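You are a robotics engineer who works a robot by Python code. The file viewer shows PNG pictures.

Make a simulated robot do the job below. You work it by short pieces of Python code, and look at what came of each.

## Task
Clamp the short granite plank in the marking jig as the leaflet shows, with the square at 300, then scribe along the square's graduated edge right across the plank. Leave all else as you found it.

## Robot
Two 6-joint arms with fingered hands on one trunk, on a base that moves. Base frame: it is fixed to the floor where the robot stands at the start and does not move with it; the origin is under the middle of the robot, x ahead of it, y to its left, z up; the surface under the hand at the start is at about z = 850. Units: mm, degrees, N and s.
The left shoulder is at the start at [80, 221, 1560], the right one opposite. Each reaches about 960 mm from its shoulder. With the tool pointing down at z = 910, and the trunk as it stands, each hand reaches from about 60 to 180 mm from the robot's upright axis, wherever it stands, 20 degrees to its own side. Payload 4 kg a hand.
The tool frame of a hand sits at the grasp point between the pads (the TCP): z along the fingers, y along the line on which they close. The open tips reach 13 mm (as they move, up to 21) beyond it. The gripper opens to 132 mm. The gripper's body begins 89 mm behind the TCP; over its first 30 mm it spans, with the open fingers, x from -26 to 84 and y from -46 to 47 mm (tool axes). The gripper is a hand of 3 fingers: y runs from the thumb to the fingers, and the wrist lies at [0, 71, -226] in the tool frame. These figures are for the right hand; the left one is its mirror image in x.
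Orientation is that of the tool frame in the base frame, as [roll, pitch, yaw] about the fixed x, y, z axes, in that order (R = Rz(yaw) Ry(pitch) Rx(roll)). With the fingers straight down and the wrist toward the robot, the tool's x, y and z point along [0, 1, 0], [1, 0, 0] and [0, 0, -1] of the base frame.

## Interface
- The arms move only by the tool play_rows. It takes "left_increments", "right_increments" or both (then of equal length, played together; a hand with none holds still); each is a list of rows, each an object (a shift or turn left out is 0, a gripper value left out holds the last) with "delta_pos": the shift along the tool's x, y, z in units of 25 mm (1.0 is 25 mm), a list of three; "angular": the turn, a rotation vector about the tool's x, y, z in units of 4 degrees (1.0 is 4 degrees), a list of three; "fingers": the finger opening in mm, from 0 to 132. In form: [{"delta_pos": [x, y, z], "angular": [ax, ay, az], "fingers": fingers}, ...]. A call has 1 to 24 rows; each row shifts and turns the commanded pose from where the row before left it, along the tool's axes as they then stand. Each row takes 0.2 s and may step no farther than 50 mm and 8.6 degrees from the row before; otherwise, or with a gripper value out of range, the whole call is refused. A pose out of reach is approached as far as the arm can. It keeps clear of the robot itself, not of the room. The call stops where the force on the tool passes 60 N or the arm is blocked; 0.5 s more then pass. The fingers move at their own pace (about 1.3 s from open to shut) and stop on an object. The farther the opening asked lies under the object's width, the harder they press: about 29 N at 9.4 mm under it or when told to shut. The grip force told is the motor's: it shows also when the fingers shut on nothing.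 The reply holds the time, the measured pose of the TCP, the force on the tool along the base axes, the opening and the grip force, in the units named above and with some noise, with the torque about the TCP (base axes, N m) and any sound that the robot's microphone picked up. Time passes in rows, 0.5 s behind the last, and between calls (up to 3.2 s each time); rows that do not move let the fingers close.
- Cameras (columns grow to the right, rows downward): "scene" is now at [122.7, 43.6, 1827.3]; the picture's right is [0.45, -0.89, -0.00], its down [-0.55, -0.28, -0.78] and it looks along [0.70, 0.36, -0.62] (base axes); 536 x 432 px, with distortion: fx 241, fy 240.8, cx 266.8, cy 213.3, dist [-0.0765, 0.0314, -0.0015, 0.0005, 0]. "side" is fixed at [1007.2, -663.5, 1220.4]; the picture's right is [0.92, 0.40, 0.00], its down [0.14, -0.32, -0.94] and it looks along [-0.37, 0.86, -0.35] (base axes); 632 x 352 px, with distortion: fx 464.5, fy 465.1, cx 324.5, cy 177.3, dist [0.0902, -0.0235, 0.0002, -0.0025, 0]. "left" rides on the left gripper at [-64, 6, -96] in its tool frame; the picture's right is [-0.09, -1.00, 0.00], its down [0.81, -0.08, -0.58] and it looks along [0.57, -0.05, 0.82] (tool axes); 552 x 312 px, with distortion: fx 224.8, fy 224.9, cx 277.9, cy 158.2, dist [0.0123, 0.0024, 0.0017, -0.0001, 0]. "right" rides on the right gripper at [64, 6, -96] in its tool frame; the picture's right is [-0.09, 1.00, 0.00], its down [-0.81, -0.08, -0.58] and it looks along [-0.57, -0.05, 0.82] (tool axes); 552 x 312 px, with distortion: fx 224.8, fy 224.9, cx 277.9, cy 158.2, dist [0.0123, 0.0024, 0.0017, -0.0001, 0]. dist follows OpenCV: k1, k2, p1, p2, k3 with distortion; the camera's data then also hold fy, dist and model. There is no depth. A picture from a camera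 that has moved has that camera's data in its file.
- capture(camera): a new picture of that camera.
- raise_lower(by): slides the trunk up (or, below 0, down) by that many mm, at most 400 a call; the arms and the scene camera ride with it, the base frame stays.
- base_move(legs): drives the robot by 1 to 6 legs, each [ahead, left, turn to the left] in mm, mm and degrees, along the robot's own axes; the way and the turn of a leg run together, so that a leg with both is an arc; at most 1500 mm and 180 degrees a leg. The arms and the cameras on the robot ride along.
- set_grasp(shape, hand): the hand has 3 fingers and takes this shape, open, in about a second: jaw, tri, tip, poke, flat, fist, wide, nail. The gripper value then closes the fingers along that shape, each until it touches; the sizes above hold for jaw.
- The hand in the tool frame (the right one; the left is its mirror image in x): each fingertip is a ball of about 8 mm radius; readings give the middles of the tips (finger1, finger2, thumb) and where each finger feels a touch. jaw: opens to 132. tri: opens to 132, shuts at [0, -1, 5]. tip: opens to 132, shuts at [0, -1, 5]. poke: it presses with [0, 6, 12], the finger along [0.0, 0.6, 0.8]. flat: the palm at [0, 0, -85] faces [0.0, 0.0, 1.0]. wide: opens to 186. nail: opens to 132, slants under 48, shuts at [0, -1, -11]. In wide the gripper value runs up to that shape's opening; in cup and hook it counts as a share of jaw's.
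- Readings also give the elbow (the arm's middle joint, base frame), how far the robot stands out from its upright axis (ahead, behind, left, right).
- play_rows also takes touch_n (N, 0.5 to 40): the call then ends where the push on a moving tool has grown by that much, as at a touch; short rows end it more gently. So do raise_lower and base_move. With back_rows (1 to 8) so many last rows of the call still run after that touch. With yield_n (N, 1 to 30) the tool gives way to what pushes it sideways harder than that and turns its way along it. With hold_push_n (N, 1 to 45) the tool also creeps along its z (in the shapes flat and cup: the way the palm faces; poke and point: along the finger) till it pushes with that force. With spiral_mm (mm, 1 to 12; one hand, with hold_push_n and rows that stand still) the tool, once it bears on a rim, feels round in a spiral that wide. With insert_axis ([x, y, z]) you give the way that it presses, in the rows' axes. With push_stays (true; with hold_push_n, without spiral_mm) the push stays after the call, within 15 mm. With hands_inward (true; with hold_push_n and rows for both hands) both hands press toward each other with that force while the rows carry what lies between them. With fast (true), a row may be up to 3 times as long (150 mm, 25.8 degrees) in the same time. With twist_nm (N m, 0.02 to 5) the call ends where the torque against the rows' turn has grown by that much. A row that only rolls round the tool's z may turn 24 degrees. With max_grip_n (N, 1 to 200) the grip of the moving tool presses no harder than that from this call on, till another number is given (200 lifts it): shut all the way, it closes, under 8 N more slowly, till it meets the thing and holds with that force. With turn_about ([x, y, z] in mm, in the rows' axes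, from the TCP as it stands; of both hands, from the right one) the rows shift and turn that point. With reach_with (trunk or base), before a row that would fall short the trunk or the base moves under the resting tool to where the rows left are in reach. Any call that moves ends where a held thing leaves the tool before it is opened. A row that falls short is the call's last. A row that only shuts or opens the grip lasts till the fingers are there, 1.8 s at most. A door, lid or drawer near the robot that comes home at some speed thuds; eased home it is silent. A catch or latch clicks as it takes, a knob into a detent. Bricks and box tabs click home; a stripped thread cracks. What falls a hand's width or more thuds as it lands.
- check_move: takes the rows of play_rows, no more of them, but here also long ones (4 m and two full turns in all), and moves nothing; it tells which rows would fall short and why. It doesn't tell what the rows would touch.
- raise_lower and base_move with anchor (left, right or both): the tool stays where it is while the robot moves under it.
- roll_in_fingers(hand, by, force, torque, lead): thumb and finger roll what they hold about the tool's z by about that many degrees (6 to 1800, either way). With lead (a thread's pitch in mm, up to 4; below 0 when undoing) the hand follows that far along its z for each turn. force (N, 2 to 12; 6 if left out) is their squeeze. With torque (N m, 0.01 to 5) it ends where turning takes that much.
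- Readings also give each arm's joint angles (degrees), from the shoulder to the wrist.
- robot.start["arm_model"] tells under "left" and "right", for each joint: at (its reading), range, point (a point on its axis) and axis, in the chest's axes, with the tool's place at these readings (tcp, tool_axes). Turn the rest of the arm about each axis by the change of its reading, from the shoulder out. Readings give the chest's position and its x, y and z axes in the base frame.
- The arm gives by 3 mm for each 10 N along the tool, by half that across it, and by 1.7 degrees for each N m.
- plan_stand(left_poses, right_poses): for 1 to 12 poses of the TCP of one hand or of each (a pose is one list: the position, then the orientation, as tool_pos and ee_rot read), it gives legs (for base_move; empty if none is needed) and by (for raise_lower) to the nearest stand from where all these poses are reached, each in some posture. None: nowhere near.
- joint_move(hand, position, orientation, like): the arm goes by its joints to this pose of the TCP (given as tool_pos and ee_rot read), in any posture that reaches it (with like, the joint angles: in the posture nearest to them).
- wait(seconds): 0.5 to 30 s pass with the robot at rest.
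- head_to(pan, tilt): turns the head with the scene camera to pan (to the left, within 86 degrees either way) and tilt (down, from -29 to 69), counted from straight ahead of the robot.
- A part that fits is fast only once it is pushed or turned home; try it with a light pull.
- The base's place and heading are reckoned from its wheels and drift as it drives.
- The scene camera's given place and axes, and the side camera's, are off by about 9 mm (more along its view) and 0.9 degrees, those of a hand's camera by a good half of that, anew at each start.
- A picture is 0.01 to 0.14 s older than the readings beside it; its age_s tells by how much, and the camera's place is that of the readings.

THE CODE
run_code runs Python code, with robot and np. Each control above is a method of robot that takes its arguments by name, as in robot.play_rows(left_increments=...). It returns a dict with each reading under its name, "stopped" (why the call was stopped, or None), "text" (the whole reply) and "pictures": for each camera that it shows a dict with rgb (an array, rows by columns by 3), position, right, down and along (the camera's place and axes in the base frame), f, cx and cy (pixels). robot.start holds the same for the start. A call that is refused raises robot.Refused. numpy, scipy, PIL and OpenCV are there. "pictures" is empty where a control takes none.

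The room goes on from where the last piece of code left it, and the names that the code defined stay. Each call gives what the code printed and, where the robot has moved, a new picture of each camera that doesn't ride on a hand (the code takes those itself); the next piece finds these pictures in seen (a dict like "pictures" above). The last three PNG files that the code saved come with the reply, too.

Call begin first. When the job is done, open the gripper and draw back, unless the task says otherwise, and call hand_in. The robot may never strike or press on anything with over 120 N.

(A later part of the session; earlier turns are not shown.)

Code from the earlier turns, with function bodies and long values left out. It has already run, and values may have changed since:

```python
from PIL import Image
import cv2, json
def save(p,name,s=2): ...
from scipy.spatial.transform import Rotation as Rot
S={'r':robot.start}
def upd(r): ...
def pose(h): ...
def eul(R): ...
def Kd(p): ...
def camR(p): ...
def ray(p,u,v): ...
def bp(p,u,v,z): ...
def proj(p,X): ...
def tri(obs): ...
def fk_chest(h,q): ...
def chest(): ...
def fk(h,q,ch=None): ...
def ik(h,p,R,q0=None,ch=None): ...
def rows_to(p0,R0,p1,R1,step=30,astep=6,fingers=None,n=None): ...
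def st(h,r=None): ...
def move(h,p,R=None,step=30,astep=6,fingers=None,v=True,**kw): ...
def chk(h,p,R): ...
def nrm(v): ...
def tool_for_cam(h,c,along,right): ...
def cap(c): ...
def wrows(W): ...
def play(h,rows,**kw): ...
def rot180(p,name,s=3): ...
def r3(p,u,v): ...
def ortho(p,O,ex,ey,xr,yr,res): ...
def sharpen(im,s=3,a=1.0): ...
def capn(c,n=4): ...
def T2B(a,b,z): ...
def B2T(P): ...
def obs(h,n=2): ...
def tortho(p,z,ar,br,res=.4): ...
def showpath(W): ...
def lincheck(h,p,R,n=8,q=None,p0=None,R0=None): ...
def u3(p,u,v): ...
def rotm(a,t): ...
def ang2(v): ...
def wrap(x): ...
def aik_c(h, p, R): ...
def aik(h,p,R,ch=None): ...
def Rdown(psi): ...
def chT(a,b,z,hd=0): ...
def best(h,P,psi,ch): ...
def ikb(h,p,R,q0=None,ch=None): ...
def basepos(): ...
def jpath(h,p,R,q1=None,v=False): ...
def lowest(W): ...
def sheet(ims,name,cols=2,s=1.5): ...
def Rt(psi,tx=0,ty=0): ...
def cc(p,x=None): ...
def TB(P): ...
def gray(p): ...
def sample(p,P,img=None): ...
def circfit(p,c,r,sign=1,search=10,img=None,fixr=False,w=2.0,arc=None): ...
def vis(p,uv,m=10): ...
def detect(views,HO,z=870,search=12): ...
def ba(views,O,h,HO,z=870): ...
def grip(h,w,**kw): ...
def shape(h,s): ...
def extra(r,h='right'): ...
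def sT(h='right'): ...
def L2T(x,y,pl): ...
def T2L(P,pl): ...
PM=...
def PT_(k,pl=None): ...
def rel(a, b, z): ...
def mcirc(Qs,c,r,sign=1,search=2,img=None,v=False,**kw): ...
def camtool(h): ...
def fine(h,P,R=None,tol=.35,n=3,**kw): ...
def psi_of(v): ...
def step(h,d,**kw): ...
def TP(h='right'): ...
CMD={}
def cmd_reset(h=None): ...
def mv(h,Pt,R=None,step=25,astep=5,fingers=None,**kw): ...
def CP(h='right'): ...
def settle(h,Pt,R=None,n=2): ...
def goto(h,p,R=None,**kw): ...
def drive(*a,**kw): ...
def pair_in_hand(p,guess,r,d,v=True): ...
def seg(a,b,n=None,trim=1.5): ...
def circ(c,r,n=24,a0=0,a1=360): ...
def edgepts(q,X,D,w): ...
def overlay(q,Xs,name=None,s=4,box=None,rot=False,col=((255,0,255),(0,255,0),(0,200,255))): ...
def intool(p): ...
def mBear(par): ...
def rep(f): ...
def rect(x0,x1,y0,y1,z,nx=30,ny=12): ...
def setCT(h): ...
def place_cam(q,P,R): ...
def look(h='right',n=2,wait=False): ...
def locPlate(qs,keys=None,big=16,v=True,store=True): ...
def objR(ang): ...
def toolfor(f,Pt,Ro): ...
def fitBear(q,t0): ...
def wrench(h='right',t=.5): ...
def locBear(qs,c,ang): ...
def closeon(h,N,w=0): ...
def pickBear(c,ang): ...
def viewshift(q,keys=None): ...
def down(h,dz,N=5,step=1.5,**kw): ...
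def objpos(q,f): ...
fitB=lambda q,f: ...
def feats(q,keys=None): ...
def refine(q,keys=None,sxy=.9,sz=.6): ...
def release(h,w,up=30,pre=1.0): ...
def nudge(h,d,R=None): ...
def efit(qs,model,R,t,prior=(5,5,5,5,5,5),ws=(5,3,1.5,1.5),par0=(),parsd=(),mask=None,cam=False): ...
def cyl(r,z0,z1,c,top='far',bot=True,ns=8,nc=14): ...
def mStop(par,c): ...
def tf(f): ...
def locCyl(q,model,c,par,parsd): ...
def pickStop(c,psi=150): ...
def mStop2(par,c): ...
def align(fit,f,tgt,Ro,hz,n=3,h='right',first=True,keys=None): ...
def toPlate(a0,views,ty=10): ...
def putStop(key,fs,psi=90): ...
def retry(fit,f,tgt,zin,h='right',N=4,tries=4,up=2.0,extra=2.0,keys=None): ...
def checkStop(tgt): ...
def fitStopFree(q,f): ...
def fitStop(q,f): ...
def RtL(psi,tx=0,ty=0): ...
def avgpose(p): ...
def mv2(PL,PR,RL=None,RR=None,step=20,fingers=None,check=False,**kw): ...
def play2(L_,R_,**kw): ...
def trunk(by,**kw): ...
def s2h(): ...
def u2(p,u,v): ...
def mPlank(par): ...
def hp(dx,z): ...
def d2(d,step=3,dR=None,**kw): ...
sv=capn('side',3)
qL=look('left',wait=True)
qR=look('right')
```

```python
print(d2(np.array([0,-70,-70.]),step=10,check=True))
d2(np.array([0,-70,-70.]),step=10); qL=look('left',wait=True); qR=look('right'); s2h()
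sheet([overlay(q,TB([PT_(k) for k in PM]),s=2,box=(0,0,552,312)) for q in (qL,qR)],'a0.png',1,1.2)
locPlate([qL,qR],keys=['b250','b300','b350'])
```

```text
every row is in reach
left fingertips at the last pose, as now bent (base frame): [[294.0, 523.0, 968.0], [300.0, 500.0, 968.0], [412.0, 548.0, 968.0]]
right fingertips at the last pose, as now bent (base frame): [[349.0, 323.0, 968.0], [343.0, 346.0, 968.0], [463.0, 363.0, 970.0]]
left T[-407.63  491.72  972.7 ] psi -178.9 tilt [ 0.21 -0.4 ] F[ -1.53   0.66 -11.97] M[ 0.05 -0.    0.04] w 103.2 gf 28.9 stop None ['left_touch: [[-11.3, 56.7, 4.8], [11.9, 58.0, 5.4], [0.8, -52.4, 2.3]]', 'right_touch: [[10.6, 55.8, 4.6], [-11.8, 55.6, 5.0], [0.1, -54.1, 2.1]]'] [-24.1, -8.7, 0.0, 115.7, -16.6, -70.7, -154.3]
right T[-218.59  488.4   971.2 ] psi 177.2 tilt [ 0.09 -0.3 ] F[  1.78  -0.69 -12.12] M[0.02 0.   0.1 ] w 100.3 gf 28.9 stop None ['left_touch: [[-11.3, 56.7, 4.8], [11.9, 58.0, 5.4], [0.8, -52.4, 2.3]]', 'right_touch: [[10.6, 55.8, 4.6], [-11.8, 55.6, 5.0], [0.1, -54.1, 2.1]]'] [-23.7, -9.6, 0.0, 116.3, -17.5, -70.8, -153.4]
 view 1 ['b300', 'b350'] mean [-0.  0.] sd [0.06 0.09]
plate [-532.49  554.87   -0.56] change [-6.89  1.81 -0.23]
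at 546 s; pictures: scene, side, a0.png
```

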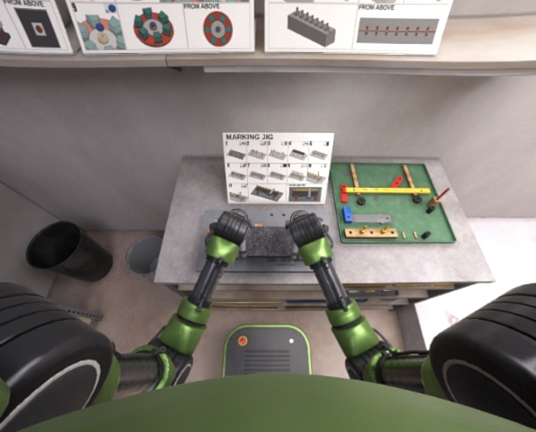

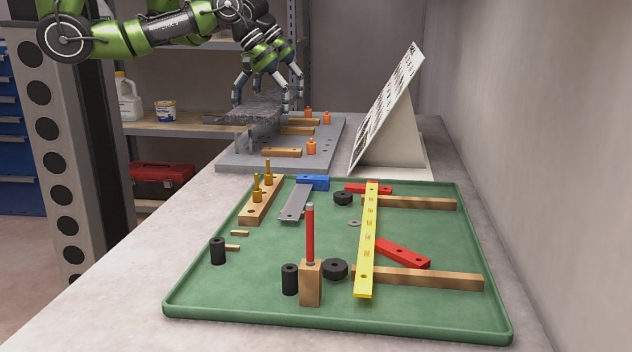

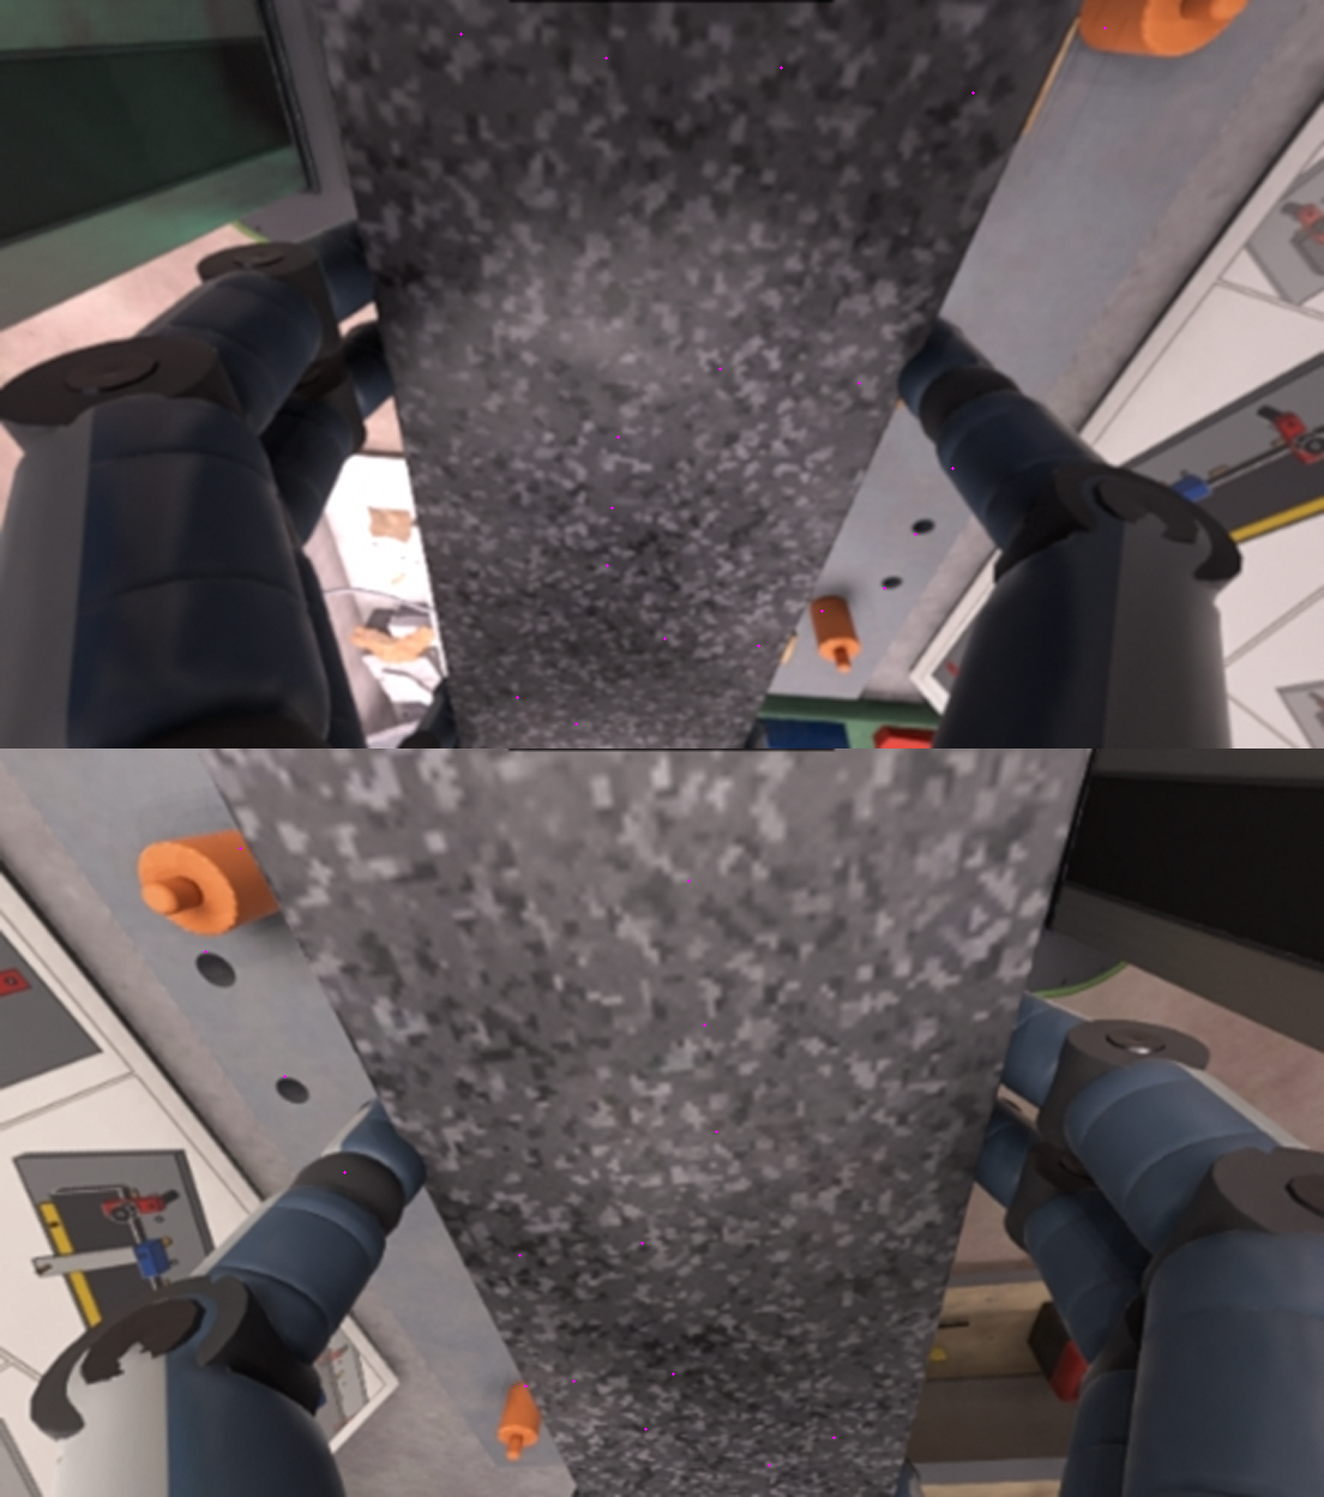

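```python
for k in ['hBL','hBR']:
    for q in (qL,qR):
        f=efit(q,mStop2,objR(0),T2B(*PT_(k)),prior=(4,4,.3,.1,.1,.01),par0=(12,28,4),parsd=(.1,.2,.2),cam=True,ws=(3,2,1.5,1.5)); print(k,q['h'],tf(f)-PT_(k),round(f['med'],2),round(f['inl'],2),f['n'])
def plankfit(qL,qR):
    mid=(B2T(qL['tp'])+B2T(qR['tp']))/2; d=B2T(qR['tp']-qL['tp']); ang=np.degrees(np.arctan2(d[1],d[0]))+.8
    m=lambda par:[seg((-200,s*par[0]/2,0),(200,s*par[0]/2,0),70) for s in (1,-1)]
    f=efit([qL,qR],m,objR(ang),T2B(mid[0]-.4,mid[1],mid[2]+7),prior=(.01,4,2,2,1,2),par0=(109.4,),parsd=(.3,),ws=(6,3,1.5,1.5))
    e=Rot.from_matrix(objR(0).T@f['R']).as_euler('xyz',degrees=True); print('plank',tf(f),'rpy',e,f['par'],round(f['med'],2),round(f['inl'],2),'mid',mid); return f,e
fp,e=plankfit(qL,qR)
```

```text
hBL left [ 0.03 -0.54 -0.  ] 0.14 0.78 36
hBL right [ 0.22 -0.5  -0.15] 0.14 0.82 76
hBR left [ 1.27  1.99 -0.19] 0.13 0.87 79
hBR right [-0.37 -0.25 -0.08] 0.15 0.83 71
plank [-314.09  493.87  978.99] rpy [-9.13 -0.28 -0.97] [109.47] 0.24 0.8 mid [-313.74  490.15  972.32]
at 546 s; pictures: none, as the robot has not moved
```

```python
def plankfit(qL,qR):
    mid=(B2T(qL['tp'])+B2T(qR['tp']))/2; d=B2T(qR['tp']-qL['tp']); ang=np.degrees(np.arctan2(d[1],d[0]))+.8; out=[]
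    m=lambda par:[seg((-200,s*par[0]/2,0),(200,s*par[0]/2,0),70) for s in (1,-1)]
    for q in (qL,qR):
        f=efit(q,m,objR(ang),T2B(mid[0]-.4,mid[1],mid[2]+7),prior=(.01,4,4,.02,1,2),par0=(109.6,),parsd=(.02,),ws=(6,3,1.5,1.5))
        e=Rot.from_matrix(objR(0).T@f['R']).as_euler('xyz',degrees=True); dx=B2T(q['tp'])[0]-tf(f)[0]
        at=B2T(f['t']+f['R'][:,0]*dx)
        print(q['h'],'plank',tf(f),'rpy',e,round(f['med'],2),round(f['inl'],2),'at hand',at,'hand',B2T(q['tp'])); out.append((f,at,e))
    return out
o=plankfit(qL,qR)
sv=capn('side',3); Image.fromarray(cv2.resize(sv['rgb'][70:180,200:360],None,fx=8,fy=8,interpolation=cv2.INTER_CUBIC)).save('a0.png')
```

```text
left plank [-314.15  489.19  977.3 ] rpy [ 0.   -0.37 -0.86] 0.13 0.82 at hand [-408.14  490.59  976.69] hand [-408.15  492.69  972.91]
right plank [-314.16  488.16  977.4 ] rpy [ 0.   -0.24 -1.  ] 0.13 0.89 at hand [-219.34  486.51  977.79] hand [-219.33  487.61  971.73]
at 546 s; pictures: a0.png
```

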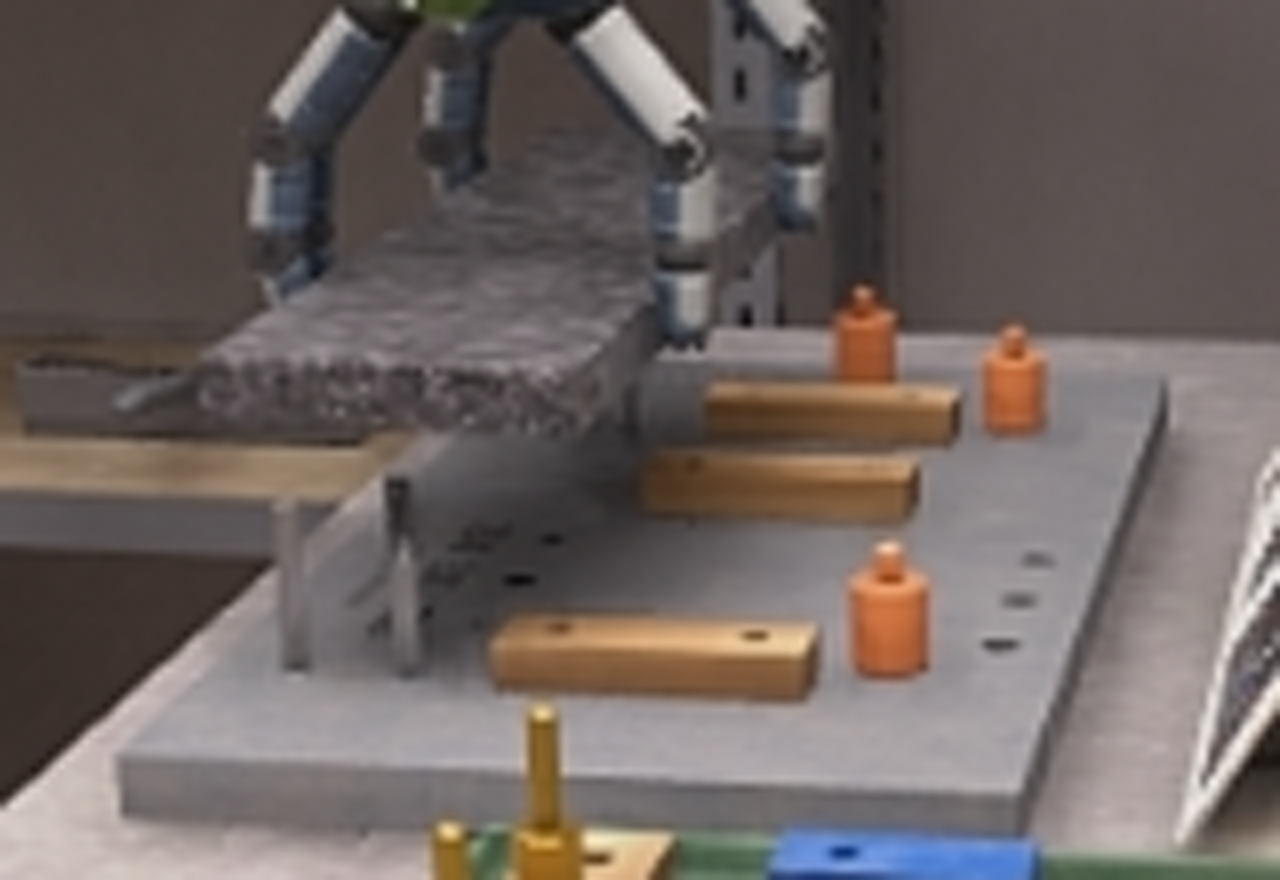

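```python
S['pl']=S['pl']+[0,-.4,0]
cur=np.array([-314.2,488.7,977.3]); t1=PT_((216,-6,977.3)); d=t1-cur; print(d)
d2(d+[0,-.6,0],dR=d+[0,.6,0],step=8)
d2(np.array([0,0,-45.]),step=8); qL=look('left',wait=True); qR=look('right'); s2h(); o=plankfit(qL,qR)
for f,at,e in o: print('local',T2L(at,S['pl']))
sv=capn('side',3); Image.fromarray(cv2.resize(sv['rgb'][70:180,200:360],None,fx=8,fy=8,interpolation=cv2.INTER_CUBIC)).save('a0.png')
sheet([qL,qR],'a1.png',2,1.5)
```

```text
[-2.36 57.68  0.  ]
left T[-411.21  550.04  929.2 ] psi -179.1 tilt [ 0.3 -0.3] F[  2.84  -0.01 -12.3 ] M[ 0.01 -0.02 -0.07] w 103.6 gf 29.6 stop None ['left_touch: [[-11.5, 57.0, 4.2], [12.1, 58.4, 5.6], [0.0, -52.8, 2.8]]', 'right_touch: [[11.0, 55.6, 5.2], [-11.5, 56.9, 4.4], [-0.1, -54.2, 2.0]]'] [-20.0, -1.7, 0.0, 101.3, -14.7, -62.4, -156.4]
right T[-222.28  547.06  927.9 ] psi 177.3 tilt [-0.01 -0.3 ] F[ -3.2   -0.04 -12.16] M[0.05 0.   0.18] w 100.4 gf 28.9 stop None ['left_touch: [[-11.5, 57.0, 4.2], [12.1, 58.4, 5.6], [0.0, -52.8, 2.8]]', 'right_touch: [[11.0, 55.6, 5.2], [-11.5, 56.9, 4.4], [-0.1, -54.2, 2.0]]'] [-20.7, -2.0, 0.0, 101.5, -16.5, -62.9, -154.2]
left plank [-317.9   551.26  933.97] rpy [ 0.   -0.66 -0.62] 0.21 0.62 at hand [-411.41  552.27  932.89] hand [-411.42  550.11  928.32]
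right plank [-317.91  547.8   928.14] rpy [-0.01 -2.45  0.31] 0.23 0.69 at hand [-223.68  548.31  932.16] hand [-223.6   546.65  928.11]
local [121.1   -1.02]
local [308.85  -3.17]
at 550 s; pictures: scene, side, a0.png, a1.png
```

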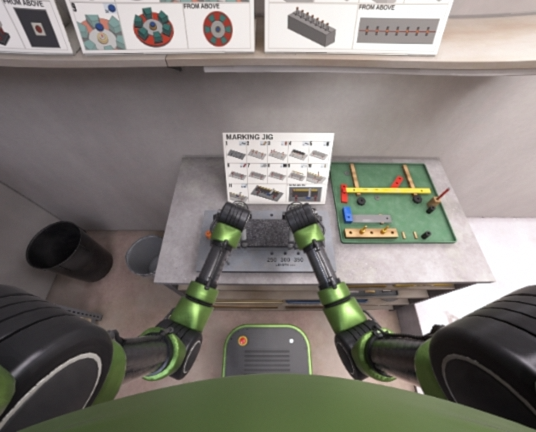

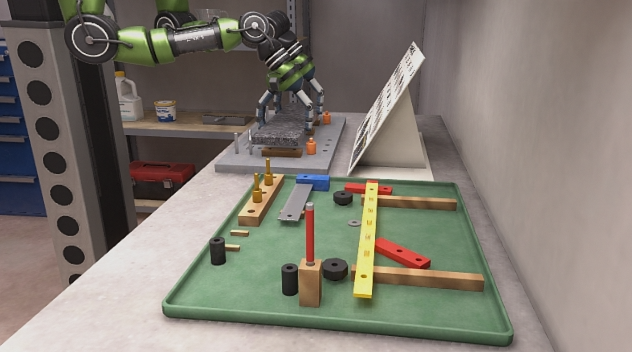

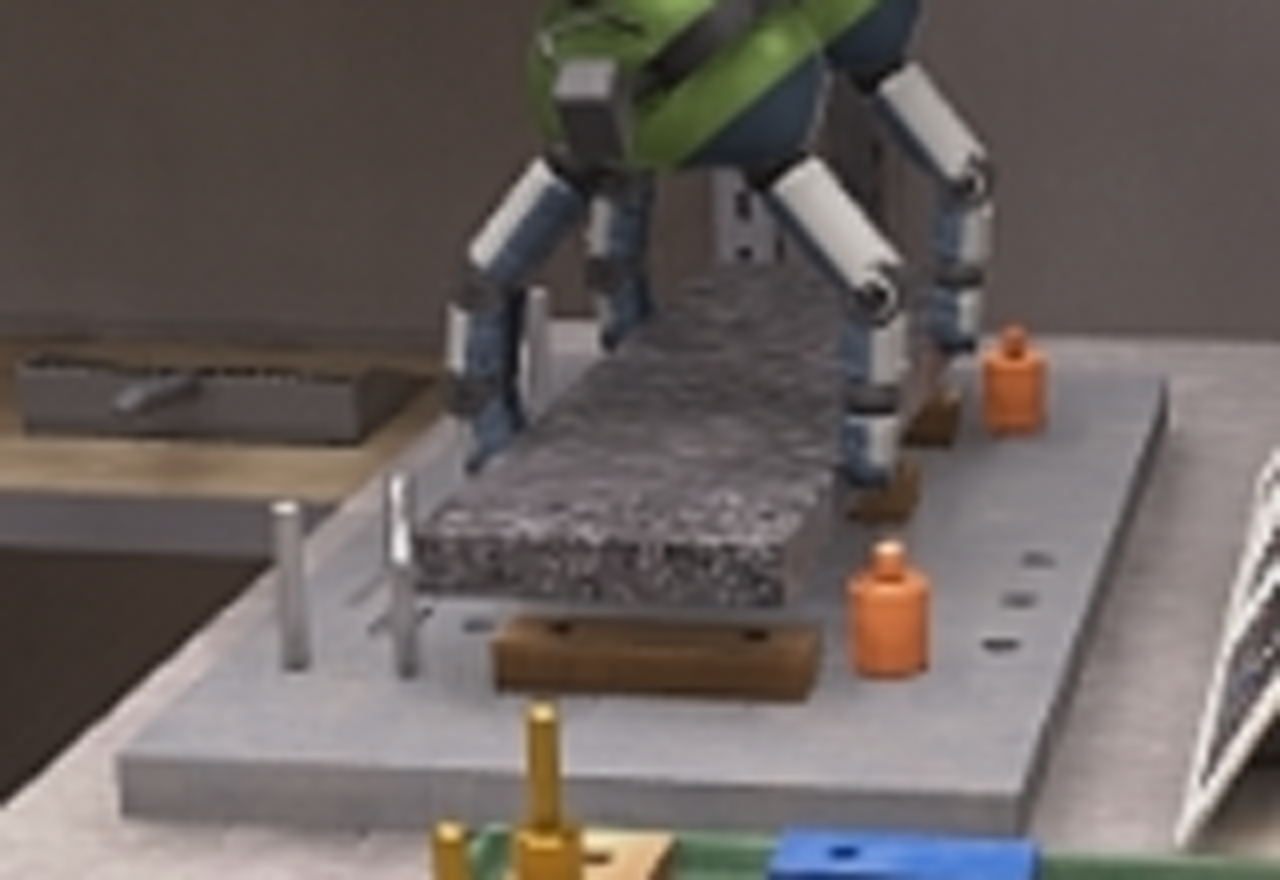

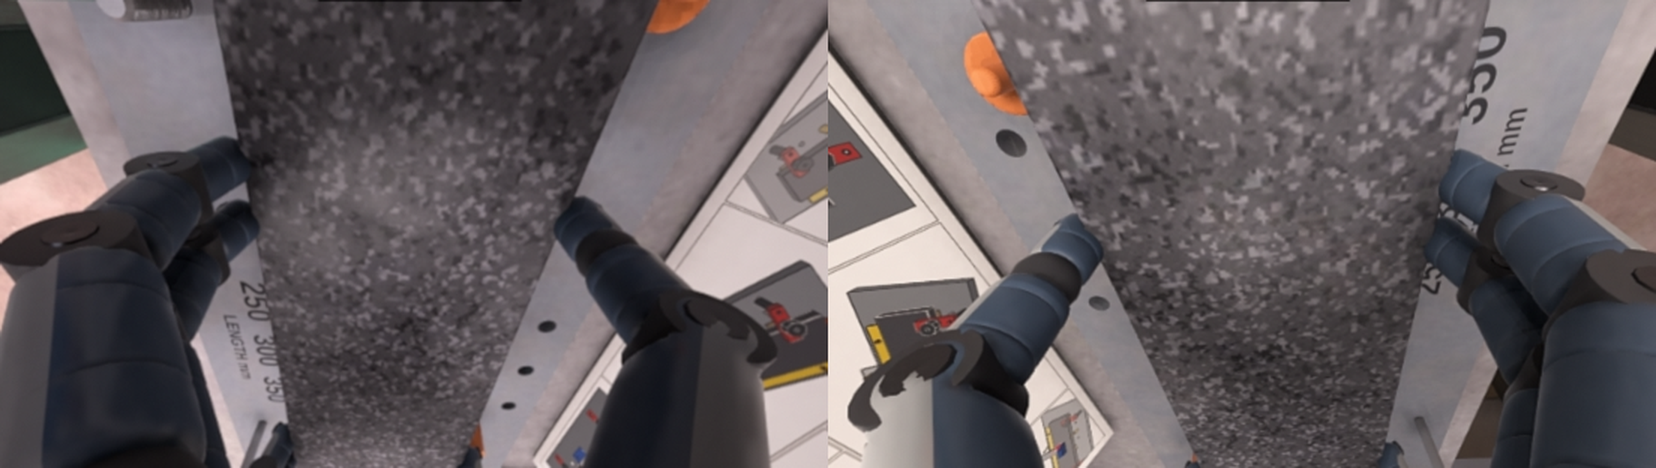

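```python
def F2(t=.5):
    r=upd(robot.wait(seconds=t)); a,b=B2T(r['left_mean force']),B2T(r['right_mean force']); print('L',TP('left'),a,'R',TP('right'),b,'sum',a+b,'Mz',r['left_torque'][2],r['right_torque'][2]); return a,b
d2(np.array([2.,0,0]),dR=np.array([1.,0,0]))
r=d2(np.array([0,0,-19.]),step=2,touch_n=5); print(r['stopped']); F2()
r=d2(np.array([0,0,-10.]),step=1,touch_n=4); print(r['stopped']); F2()
```

```text
None
L [-408.19  550.4   909.6 ] [-0.29  0.79 -8.06] R [-220.56  544.78  908.3 ] [  0.58  -0.45 -11.35] sum [  0.3    0.34 -19.41] Mz -0.13 0.11
stopped in row 4 (left hand): the force on the tool changed by as much as was asked; the commanded pose now lies on the row's line, as far along as the tool got
L [-408.17  550.81  909.8 ] [  0.12  -0.51 -10.76] R [-220.6   546.04  907.5 ] [ -0.13  -0.31 -12.03] sum [ -0.02  -0.83 -22.79] Mz -0.1 0.14
at 556 s; pictures: scene, side
```

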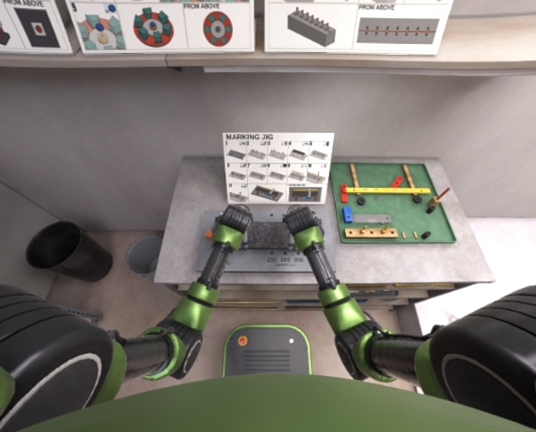

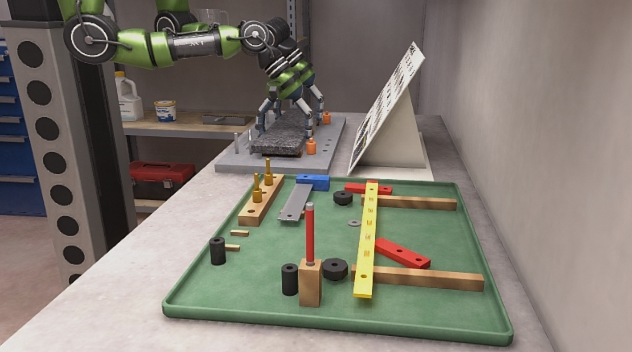

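```python
qL=look('left'); qR=look('right')
sv=capn('side',4); Image.fromarray(cv2.resize(sv['rgb'][95:180,215:355],None,fx=10,fy=10,interpolation=cv2.INTER_CUBIC)).save('a0.png')
sv2=capn('scene',4); Image.fromarray(cv2.resize(sv2['rgb'][195:280,185:340],None,fx=8,fy=8,interpolation=cv2.INTER_CUBIC)).save('a2.png')
sheet([qL,qR],'a1.png',2,1.5); print(extra(S['r']))
```

```text
['left_touch: [[-10.8, 56.4, 4.8], [12.1, 58.9, 5.5], [-0.6, -52.8, 3.2]]', 'right_touch: [[10.8, 56.3, 5.5], [-11.5, 56.8, 5.1], [0.2, -54.0, 2.8]]']
at 556 s; pictures: a0.png, a2.png, a1.png
```

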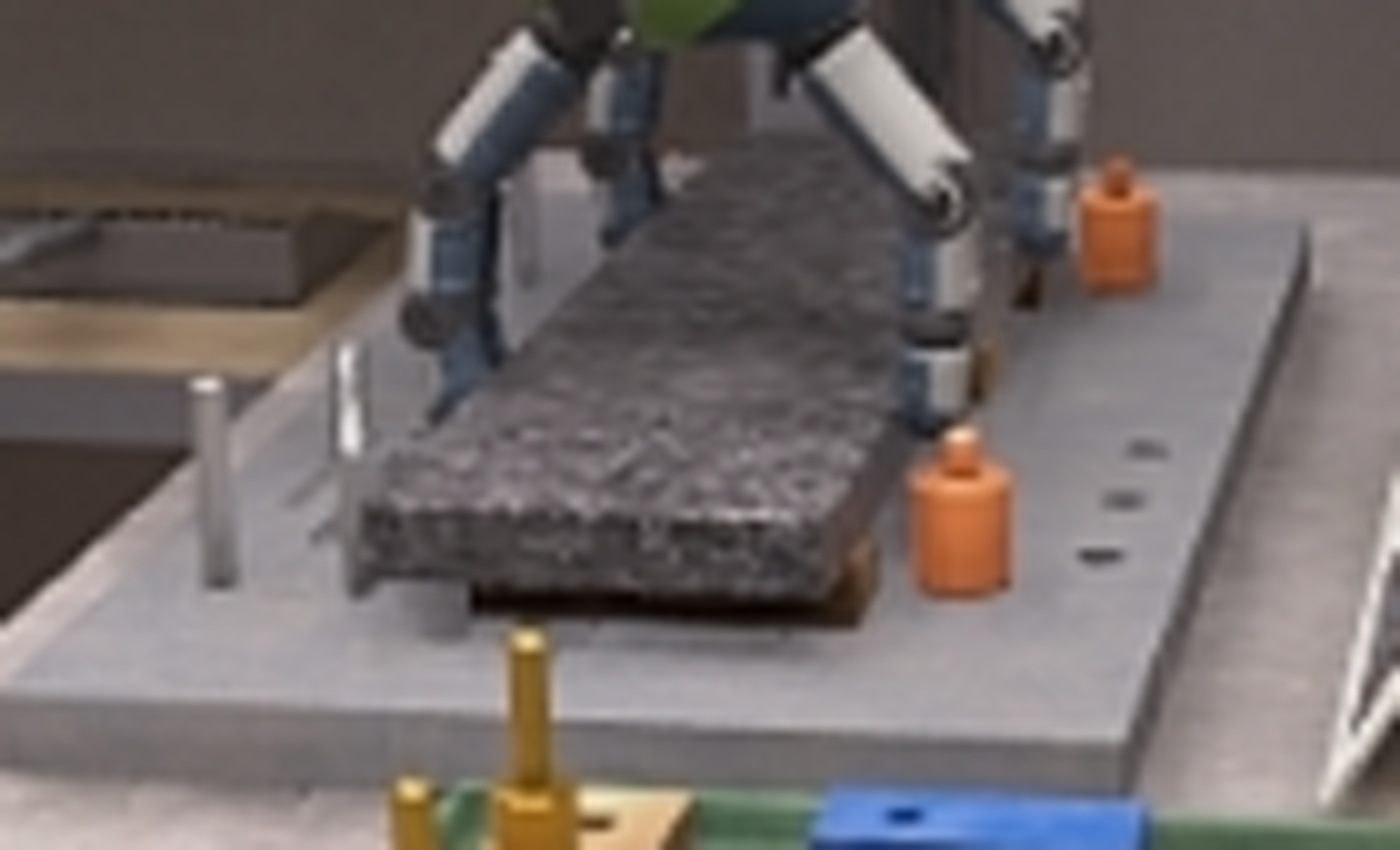

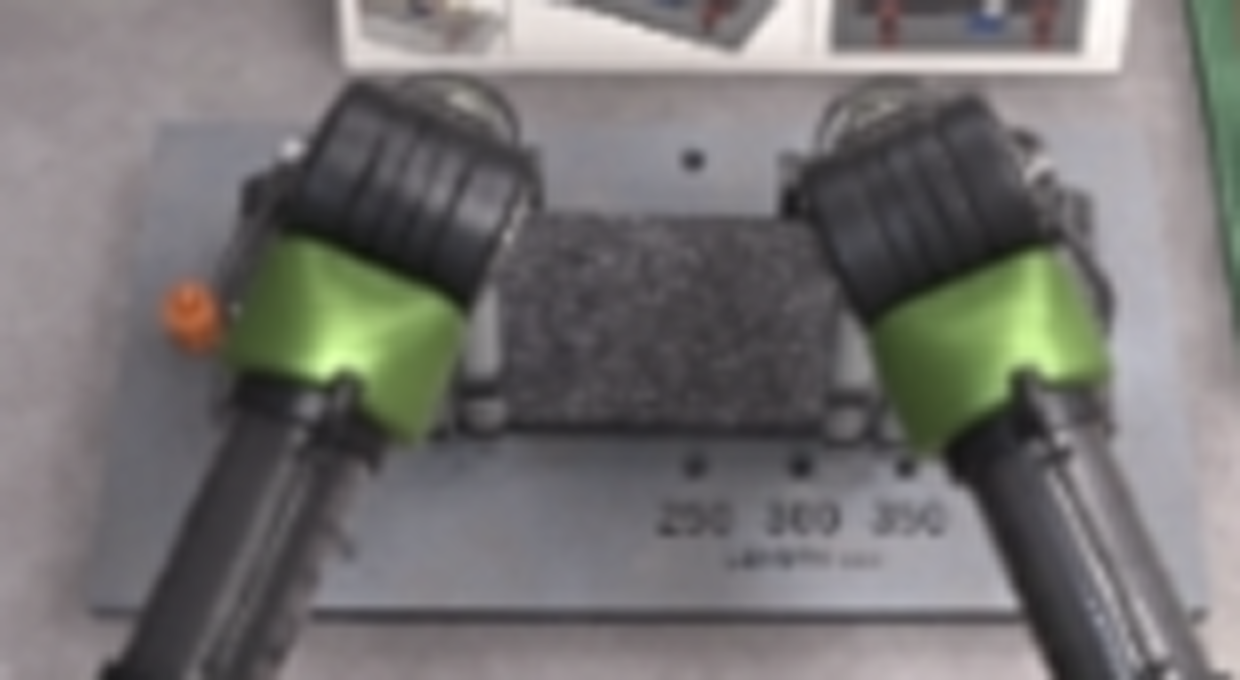

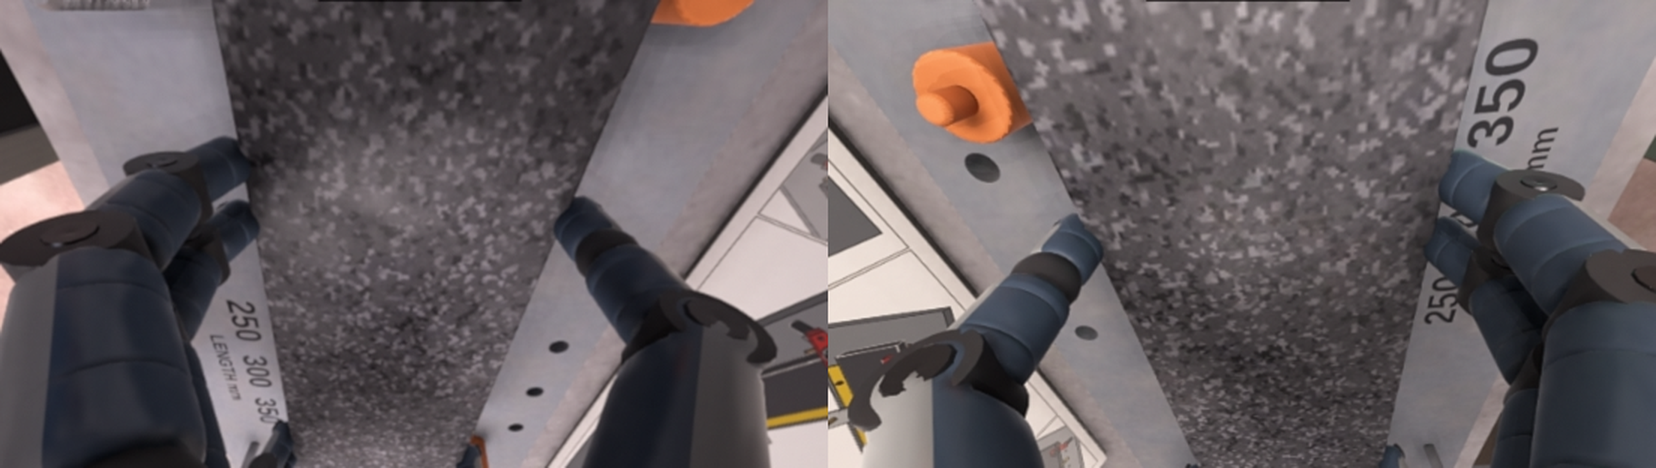

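```python
def FM():
    F2(); print('   M',B2T(S['r']['left_torque']),B2T(S['r']['right_torque']))
FM()
for i in range(2):
    d2(np.array([0,0,-2.]),step=1); FM()
qL=look('left'); qR=look('right'); o=plankfit(qL,qR)
```

```text
L [-408.14  550.9   909.8 ] [ -0.34  -0.51 -10.7 ] R [-220.6   546.04  907.5 ] [ -0.14  -0.18 -12.19] sum [ -0.48  -0.69 -22.89] Mz -0.15 0.14
   M [-0.02 -0.02 -0.15] [-0.04 -0.01  0.14]
L [-408.1   550.68  909.4 ] [-1.38  1.54 -7.68] R [-220.57  546.14  907.  ] [ 0.94 -0.51 -7.29] sum [ -0.44   1.03 -14.97] Mz -0.15 0.14
   M [-0.13  0.01 -0.15] [-0.2   0.01  0.14]
L [-407.6   549.91  910.  ] [-0.84  0.84 -1.77] R [-219.72  545.15  907.2 ] [ 0.72 -0.2  -1.46] sum [-0.11  0.64 -3.23] Mz -0.13 0.17
   M [-0.22  0.01 -0.13] [-0.17 -0.01  0.17]
left plank [-314.83  550.02  914.43] rpy [-0.01 -1.86  0.02] 0.14 0.81 at hand [-408.39  549.99  911.39] hand [-408.44  549.87  910.02]
right plank [-314.84  549.28  913.76] rpy [ 0.01 -0.93 -1.69] 0.64 0.39 at hand [-220.55  546.5   915.29] hand [-220.5   544.92  907.17]
at 559 s; pictures: scene, side
```

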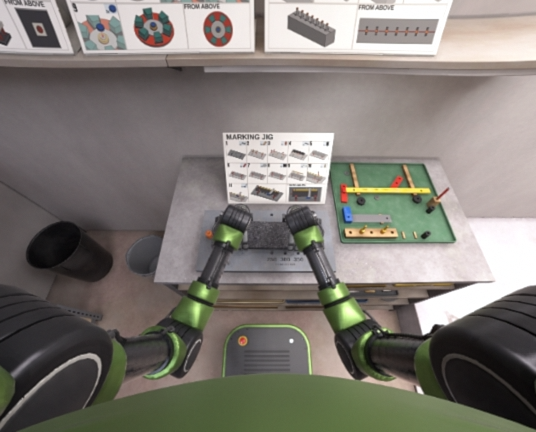

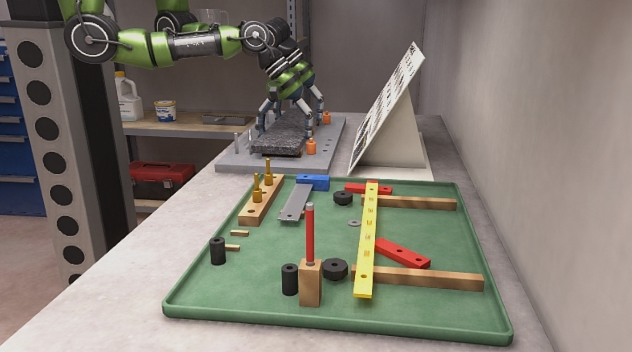

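```python
d2(np.array([0,0,2.8]),step=1); FM()
for i in range(7):
    d2(np.array([0,1.6,0]),step=.8); a,b=F2()
    if (a+b)[1]<-9: break
```

```text
L [-407.6   549.91  910.2 ] [ 0.03  0.23 -5.89] R [-219.72  545.15  907.6 ] [ 0.21 -0.14 -7.95] sum [  0.23   0.09 -13.84] Mz -0.12 0.18
   M [-0.16 -0.02 -0.12] [-0.14  0.01  0.18]
L [-407.67  550.03  910.3 ] [-0.29  0.58 -6.51] R [-219.7   545.56  907.5 ] [-0.04 -2.87 -6.38] sum [ -0.32  -2.29 -12.89] Mz -0.07 0.16
L [-407.09  551.64  910.6 ] [ 1.12 -1.57 -6.92] R [-221.43  547.12  907.7 ] [-0.94 -2.23 -6.58] sum [  0.18  -3.81 -13.5 ] Mz -0.11 0.12
L [-408.    553.16  911.3 ] [ 0.03 -1.12 -9.25] R [-220.31  547.73  909.5 ] [-0.38 -2.35 -6.26] sum [ -0.35  -3.46 -15.51] Mz -0.12 0.13
L [-408.71  553.58  910.5 ] [ 0.13 -1.71 -6.81] R [-220.36  550.04  907.1 ] [-0.48 -2.79 -6.67] sum [ -0.35  -4.5  -13.48] Mz -0.11 0.16
L [-408.29  557.1   911.6 ] [ 0.13 -2.5  -9.79] R [-220.55  552.18  908.4 ] [-0.38 -1.62 -7.23] sum [ -0.25  -4.12 -17.02] Mz -0.11 0.18
L [-408.15  557.58  910.9 ] [ 0.09 -4.47 -9.12] R [-219.95  553.88  908.  ] [-0.11 -2.73 -6.92] sum [ -0.02  -7.2  -16.04] Mz 0.02 0.32
L [-407.74  558.61  910.6 ] [ 0.97 -5.8  -6.56] R [-221.24  554.78  907.6 ] [-1.91 -2.68 -9.68] sum [ -0.94  -8.48 -16.24] Mz 0.09 0.39
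at 569 s; pictures: scene, side
```

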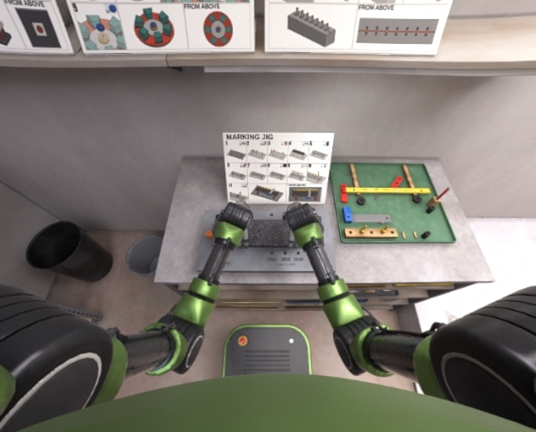

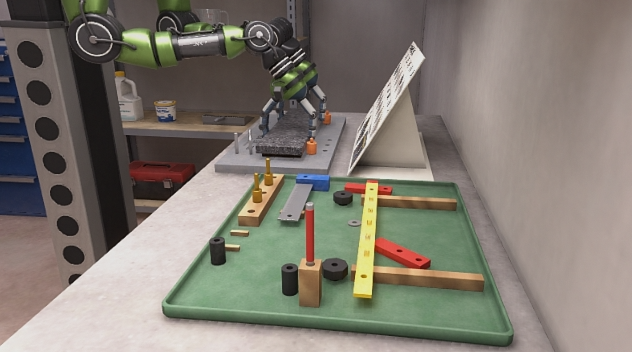

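```python
for i in range(4):
    d2(np.array([0,0,0.]),dR=np.array([0,1.,0]),step=.8); a,b=F2()
    if b[1]<-5.5: break
print('left')
for i in range(9):
    d2(np.array([-1.6,0,0]),step=.8); a,b=F2()
    if (a+b)[0]>11: break
```

```text
L [-407.83  558.64  910.6 ] [ 0.78 -5.65 -6.8 ] R [-221.38  555.03  907.5 ] [ 0.08 -3.36 -7.18] sum [  0.86  -9.01 -13.98] Mz 0.12 0.44
L [-407.74  558.61  910.6 ] [ 0.22 -4.69 -7.14] R [-219.86  555.94  908.1 ] [-0.61 -6.41 -6.15] sum [ -0.39 -11.11 -13.29] Mz 0.18 0.38
left
L [-408.16  558.94  910.7 ] [ 1.47 -7.26 -8.6 ] R [-220.03  556.41  907.9 ] [ 3.02 -4.45 -8.51] sum [  4.49 -11.71 -17.11] Mz 0.12 0.44
L [-408.69  558.58  910.4 ] [ 3.39 -6.61 -7.28] R [-221.93  556.34  907.5 ] [ 5.4  -6.62 -3.35] sum [  8.8  -13.22 -10.63] Mz 0.13 0.46
L [-411.2  558.9  911.7] [ 2.93 -4.07 -9.94] R [-224.82  555.74  907.9 ] [ 2.52 -7.65 -5.29] sum [  5.46 -11.72 -15.23] Mz 0.05 0.35
L [-412.09  559.06  910.6 ] [ 5.14 -3.66 -8.65] R [-224.26  557.97  906.9 ] [ 2.06 -6.33 -5.59] sum [  7.2  -10.   -14.24] Mz 0.04 0.32
L [-414.78  559.13  910.5 ] [  4.88  -1.59 -10.02] R [-227.53  557.17  908.3 ] [ 1.27 -5.6  -5.5 ] sum [  6.15  -7.19 -15.52] Mz 0.1 0.33
L [-414.72  559.32  910.3 ] [ 1.26 -2.62 -8.19] R [-227.66  557.41  908.1 ] [ 4.4  -6.66 -3.74] sum [  5.66  -9.28 -11.93] Mz 0.1 0.36
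L [-416.32  557.81  910.2 ] [ 4.39 -3.7  -8.29] R [-230.09  556.26  908.6 ] [ 3.86 -7.05 -4.78] sum [  8.25 -10.75 -13.07] Mz 0.06 0.35
L [-418.53  558.78  910.4 ] [ 4.99 -3.93 -7.68] R [-230.26  556.72  907.2 ] [ 4.23 -6.54 -4.88] sum [  9.22 -10.47 -12.56] Mz 0.09 0.36
L [-418.72  558.84  910.5 ] [ 7.24 -4.38 -8.4 ] R [-230.46  556.78  907.2 ] [ 7.   -6.13 -4.67] sum [ 14.23 -10.5  -13.07] Mz 0.12 0.4
at 583 s; pictures: scene, side
```

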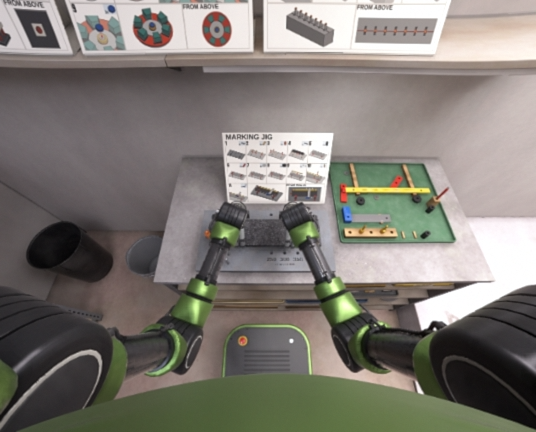

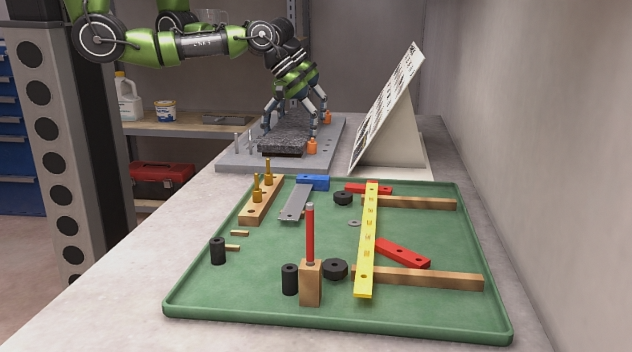

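```python
d2(np.array([1.2,-.6,-3.]),dR=np.array([1.2,-.6,-2.]),step=1); FM()
d2(np.array([.8,-.4,-.5]),step=1); FM()
upd(robot.play_rows(left_increments=[{'fingers':108}],right_increments=[{'fingers':108}])); upd(robot.play_rows(left_increments=[{'fingers':126}],right_increments=[{'fingers':126}])); F2()
S['heavy']=False; cmd_reset()
d2(np.array([0,0,25.]),step=5); d2(np.array([0,0,75.]),step=15,fingers=132)
qL=look('left',wait=True); qR=look('right'); sheet([qL,qR],'a1.png',2,1.5)
```

```text
L [-418.53  558.78  910.1 ] [ 3.23 -3.08 -2.02] R [-230.46  556.78  907.  ] [ 7.11 -4.86 -1.28] sum [10.34 -7.94 -3.3 ] Mz 0.08 0.38
   M [-0.2   0.01  0.08] [-0.16 -0.01  0.38]
L [-418.59  558.59  910.1 ] [ 3.67 -1.87 -2.13] R [-230.22  556.5   907.  ] [ 3.26 -3.49 -2.3 ] sum [ 6.93 -5.36 -4.43] Mz 0.1 0.33
   M [-0.25 -0.01  0.1 ] [-0.12 -0.01  0.33]
L [-418.57  559.    910.7 ] [ 0.07 -0.   -0.23] R [-230.22  558.28  908.7 ] [-0.15  0.13  0.26] sum [-0.08  0.13  0.03] Mz 0.02 0.01
at 595 s; pictures: scene, side, a1.png
```

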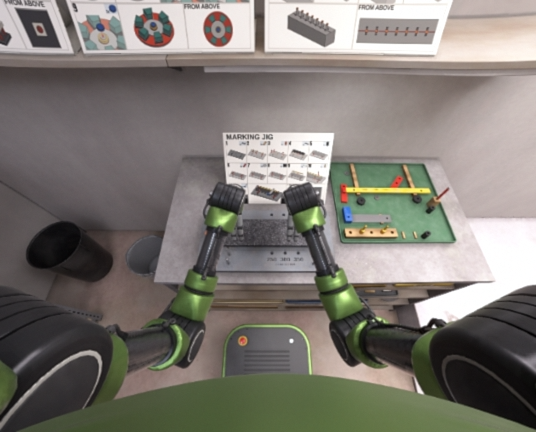

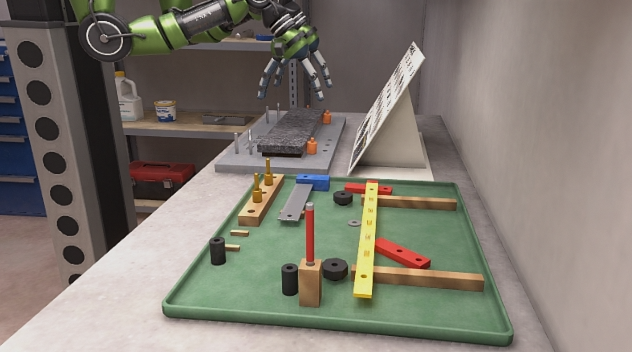

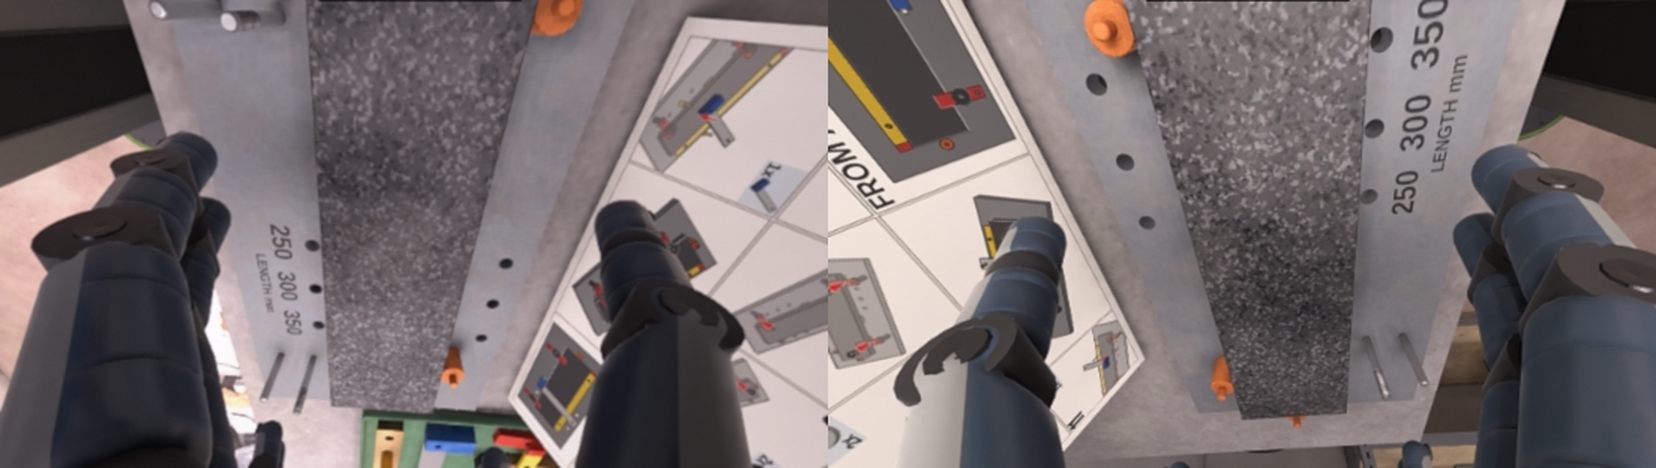

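```python
locPlate([qL,qR],big=5)
VV=[qL,qR]
goto('left',T2B(-480,590,1010),Rt(-150,0,-20)); VV.append(look('left',wait=True))
goto('right',T2B(-190,590,1010),Rt(150,0,20)); VV.append(look('right',wait=True))
def plankloc(VV):
    Qs=[refine(q)[0] for q in VV]
    f=efit(Qs,mPlank,objR(S['pl'][2]),T2B(*PT_((210,0,908))),prior=(3,3,3,1,.5,1),par0=(420,110),parsd=(1,.6),ws=(3,2,1.5,1.5))
    print('plank local',T2L(tf(f),S['pl']),'z',tf(f)[2],'rot',f['x'][3:],f['par'],f['med'],f['inl']); return f,Qs
fp,Qs=plankloc(VV)
for k in ['hL','hBL','hBR']:
    for q in Qs:
        uv=proj(q,T2B(*PT_(k)+[0,0,28]))[0]
        if np.linalg.norm(q['position']-T2B(*PT_(k)))<290 and vis(q,uv):
            f=efit(q,lambda par,c:[circ((0,0,28),12,28)]+cyl(4,28,37,c,None,True,6,10),objR(0),T2B(*PT_(k)),prior=(3,3,.2,.01,.01,.01),cam=True,ws=(3,2,1.5,1.5)); print(k,q['h'],tf(f)-PT_(k),round(f['med'],2),round(f['inl'],2))
sheet([overlay(q,X,s=2,box=(0,0,552,312)) for q,X in zip(Qs[2:],fp['Xs'][2:])],'a0.png',1,1.2)
```

```text
view 0 ['f250', 'sL'] mean [-1.37 -2.38] sd [0.06 0.07]
 view 1 ['b250', 'b300', 'b350', 'f250', 'f300', 'f350'] mean [0.14 0.17] sd [0.09 0.16]
plate [-532.51  552.95   -0.32] change [-0.02 -1.52  0.24]
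plank local [207.44   2.28] z 907.9342817312096 rot [ 0.16 -0.07 -0.01] [419.38 109.65] 0.12797355250716336 0.8908629441624365
hL left [-2.34 -0.65 -0.09] 0.62 0.44
hBL left [-1.62  2.43 -0.07] 0.52 0.44
hBR right [-1.51  2.78 -0.1 ] 0.61 0.5
hBR right [-1.59  2.74 -0.09] 0.53 0.48
at 599 s; pictures: scene, side, a0.png
```

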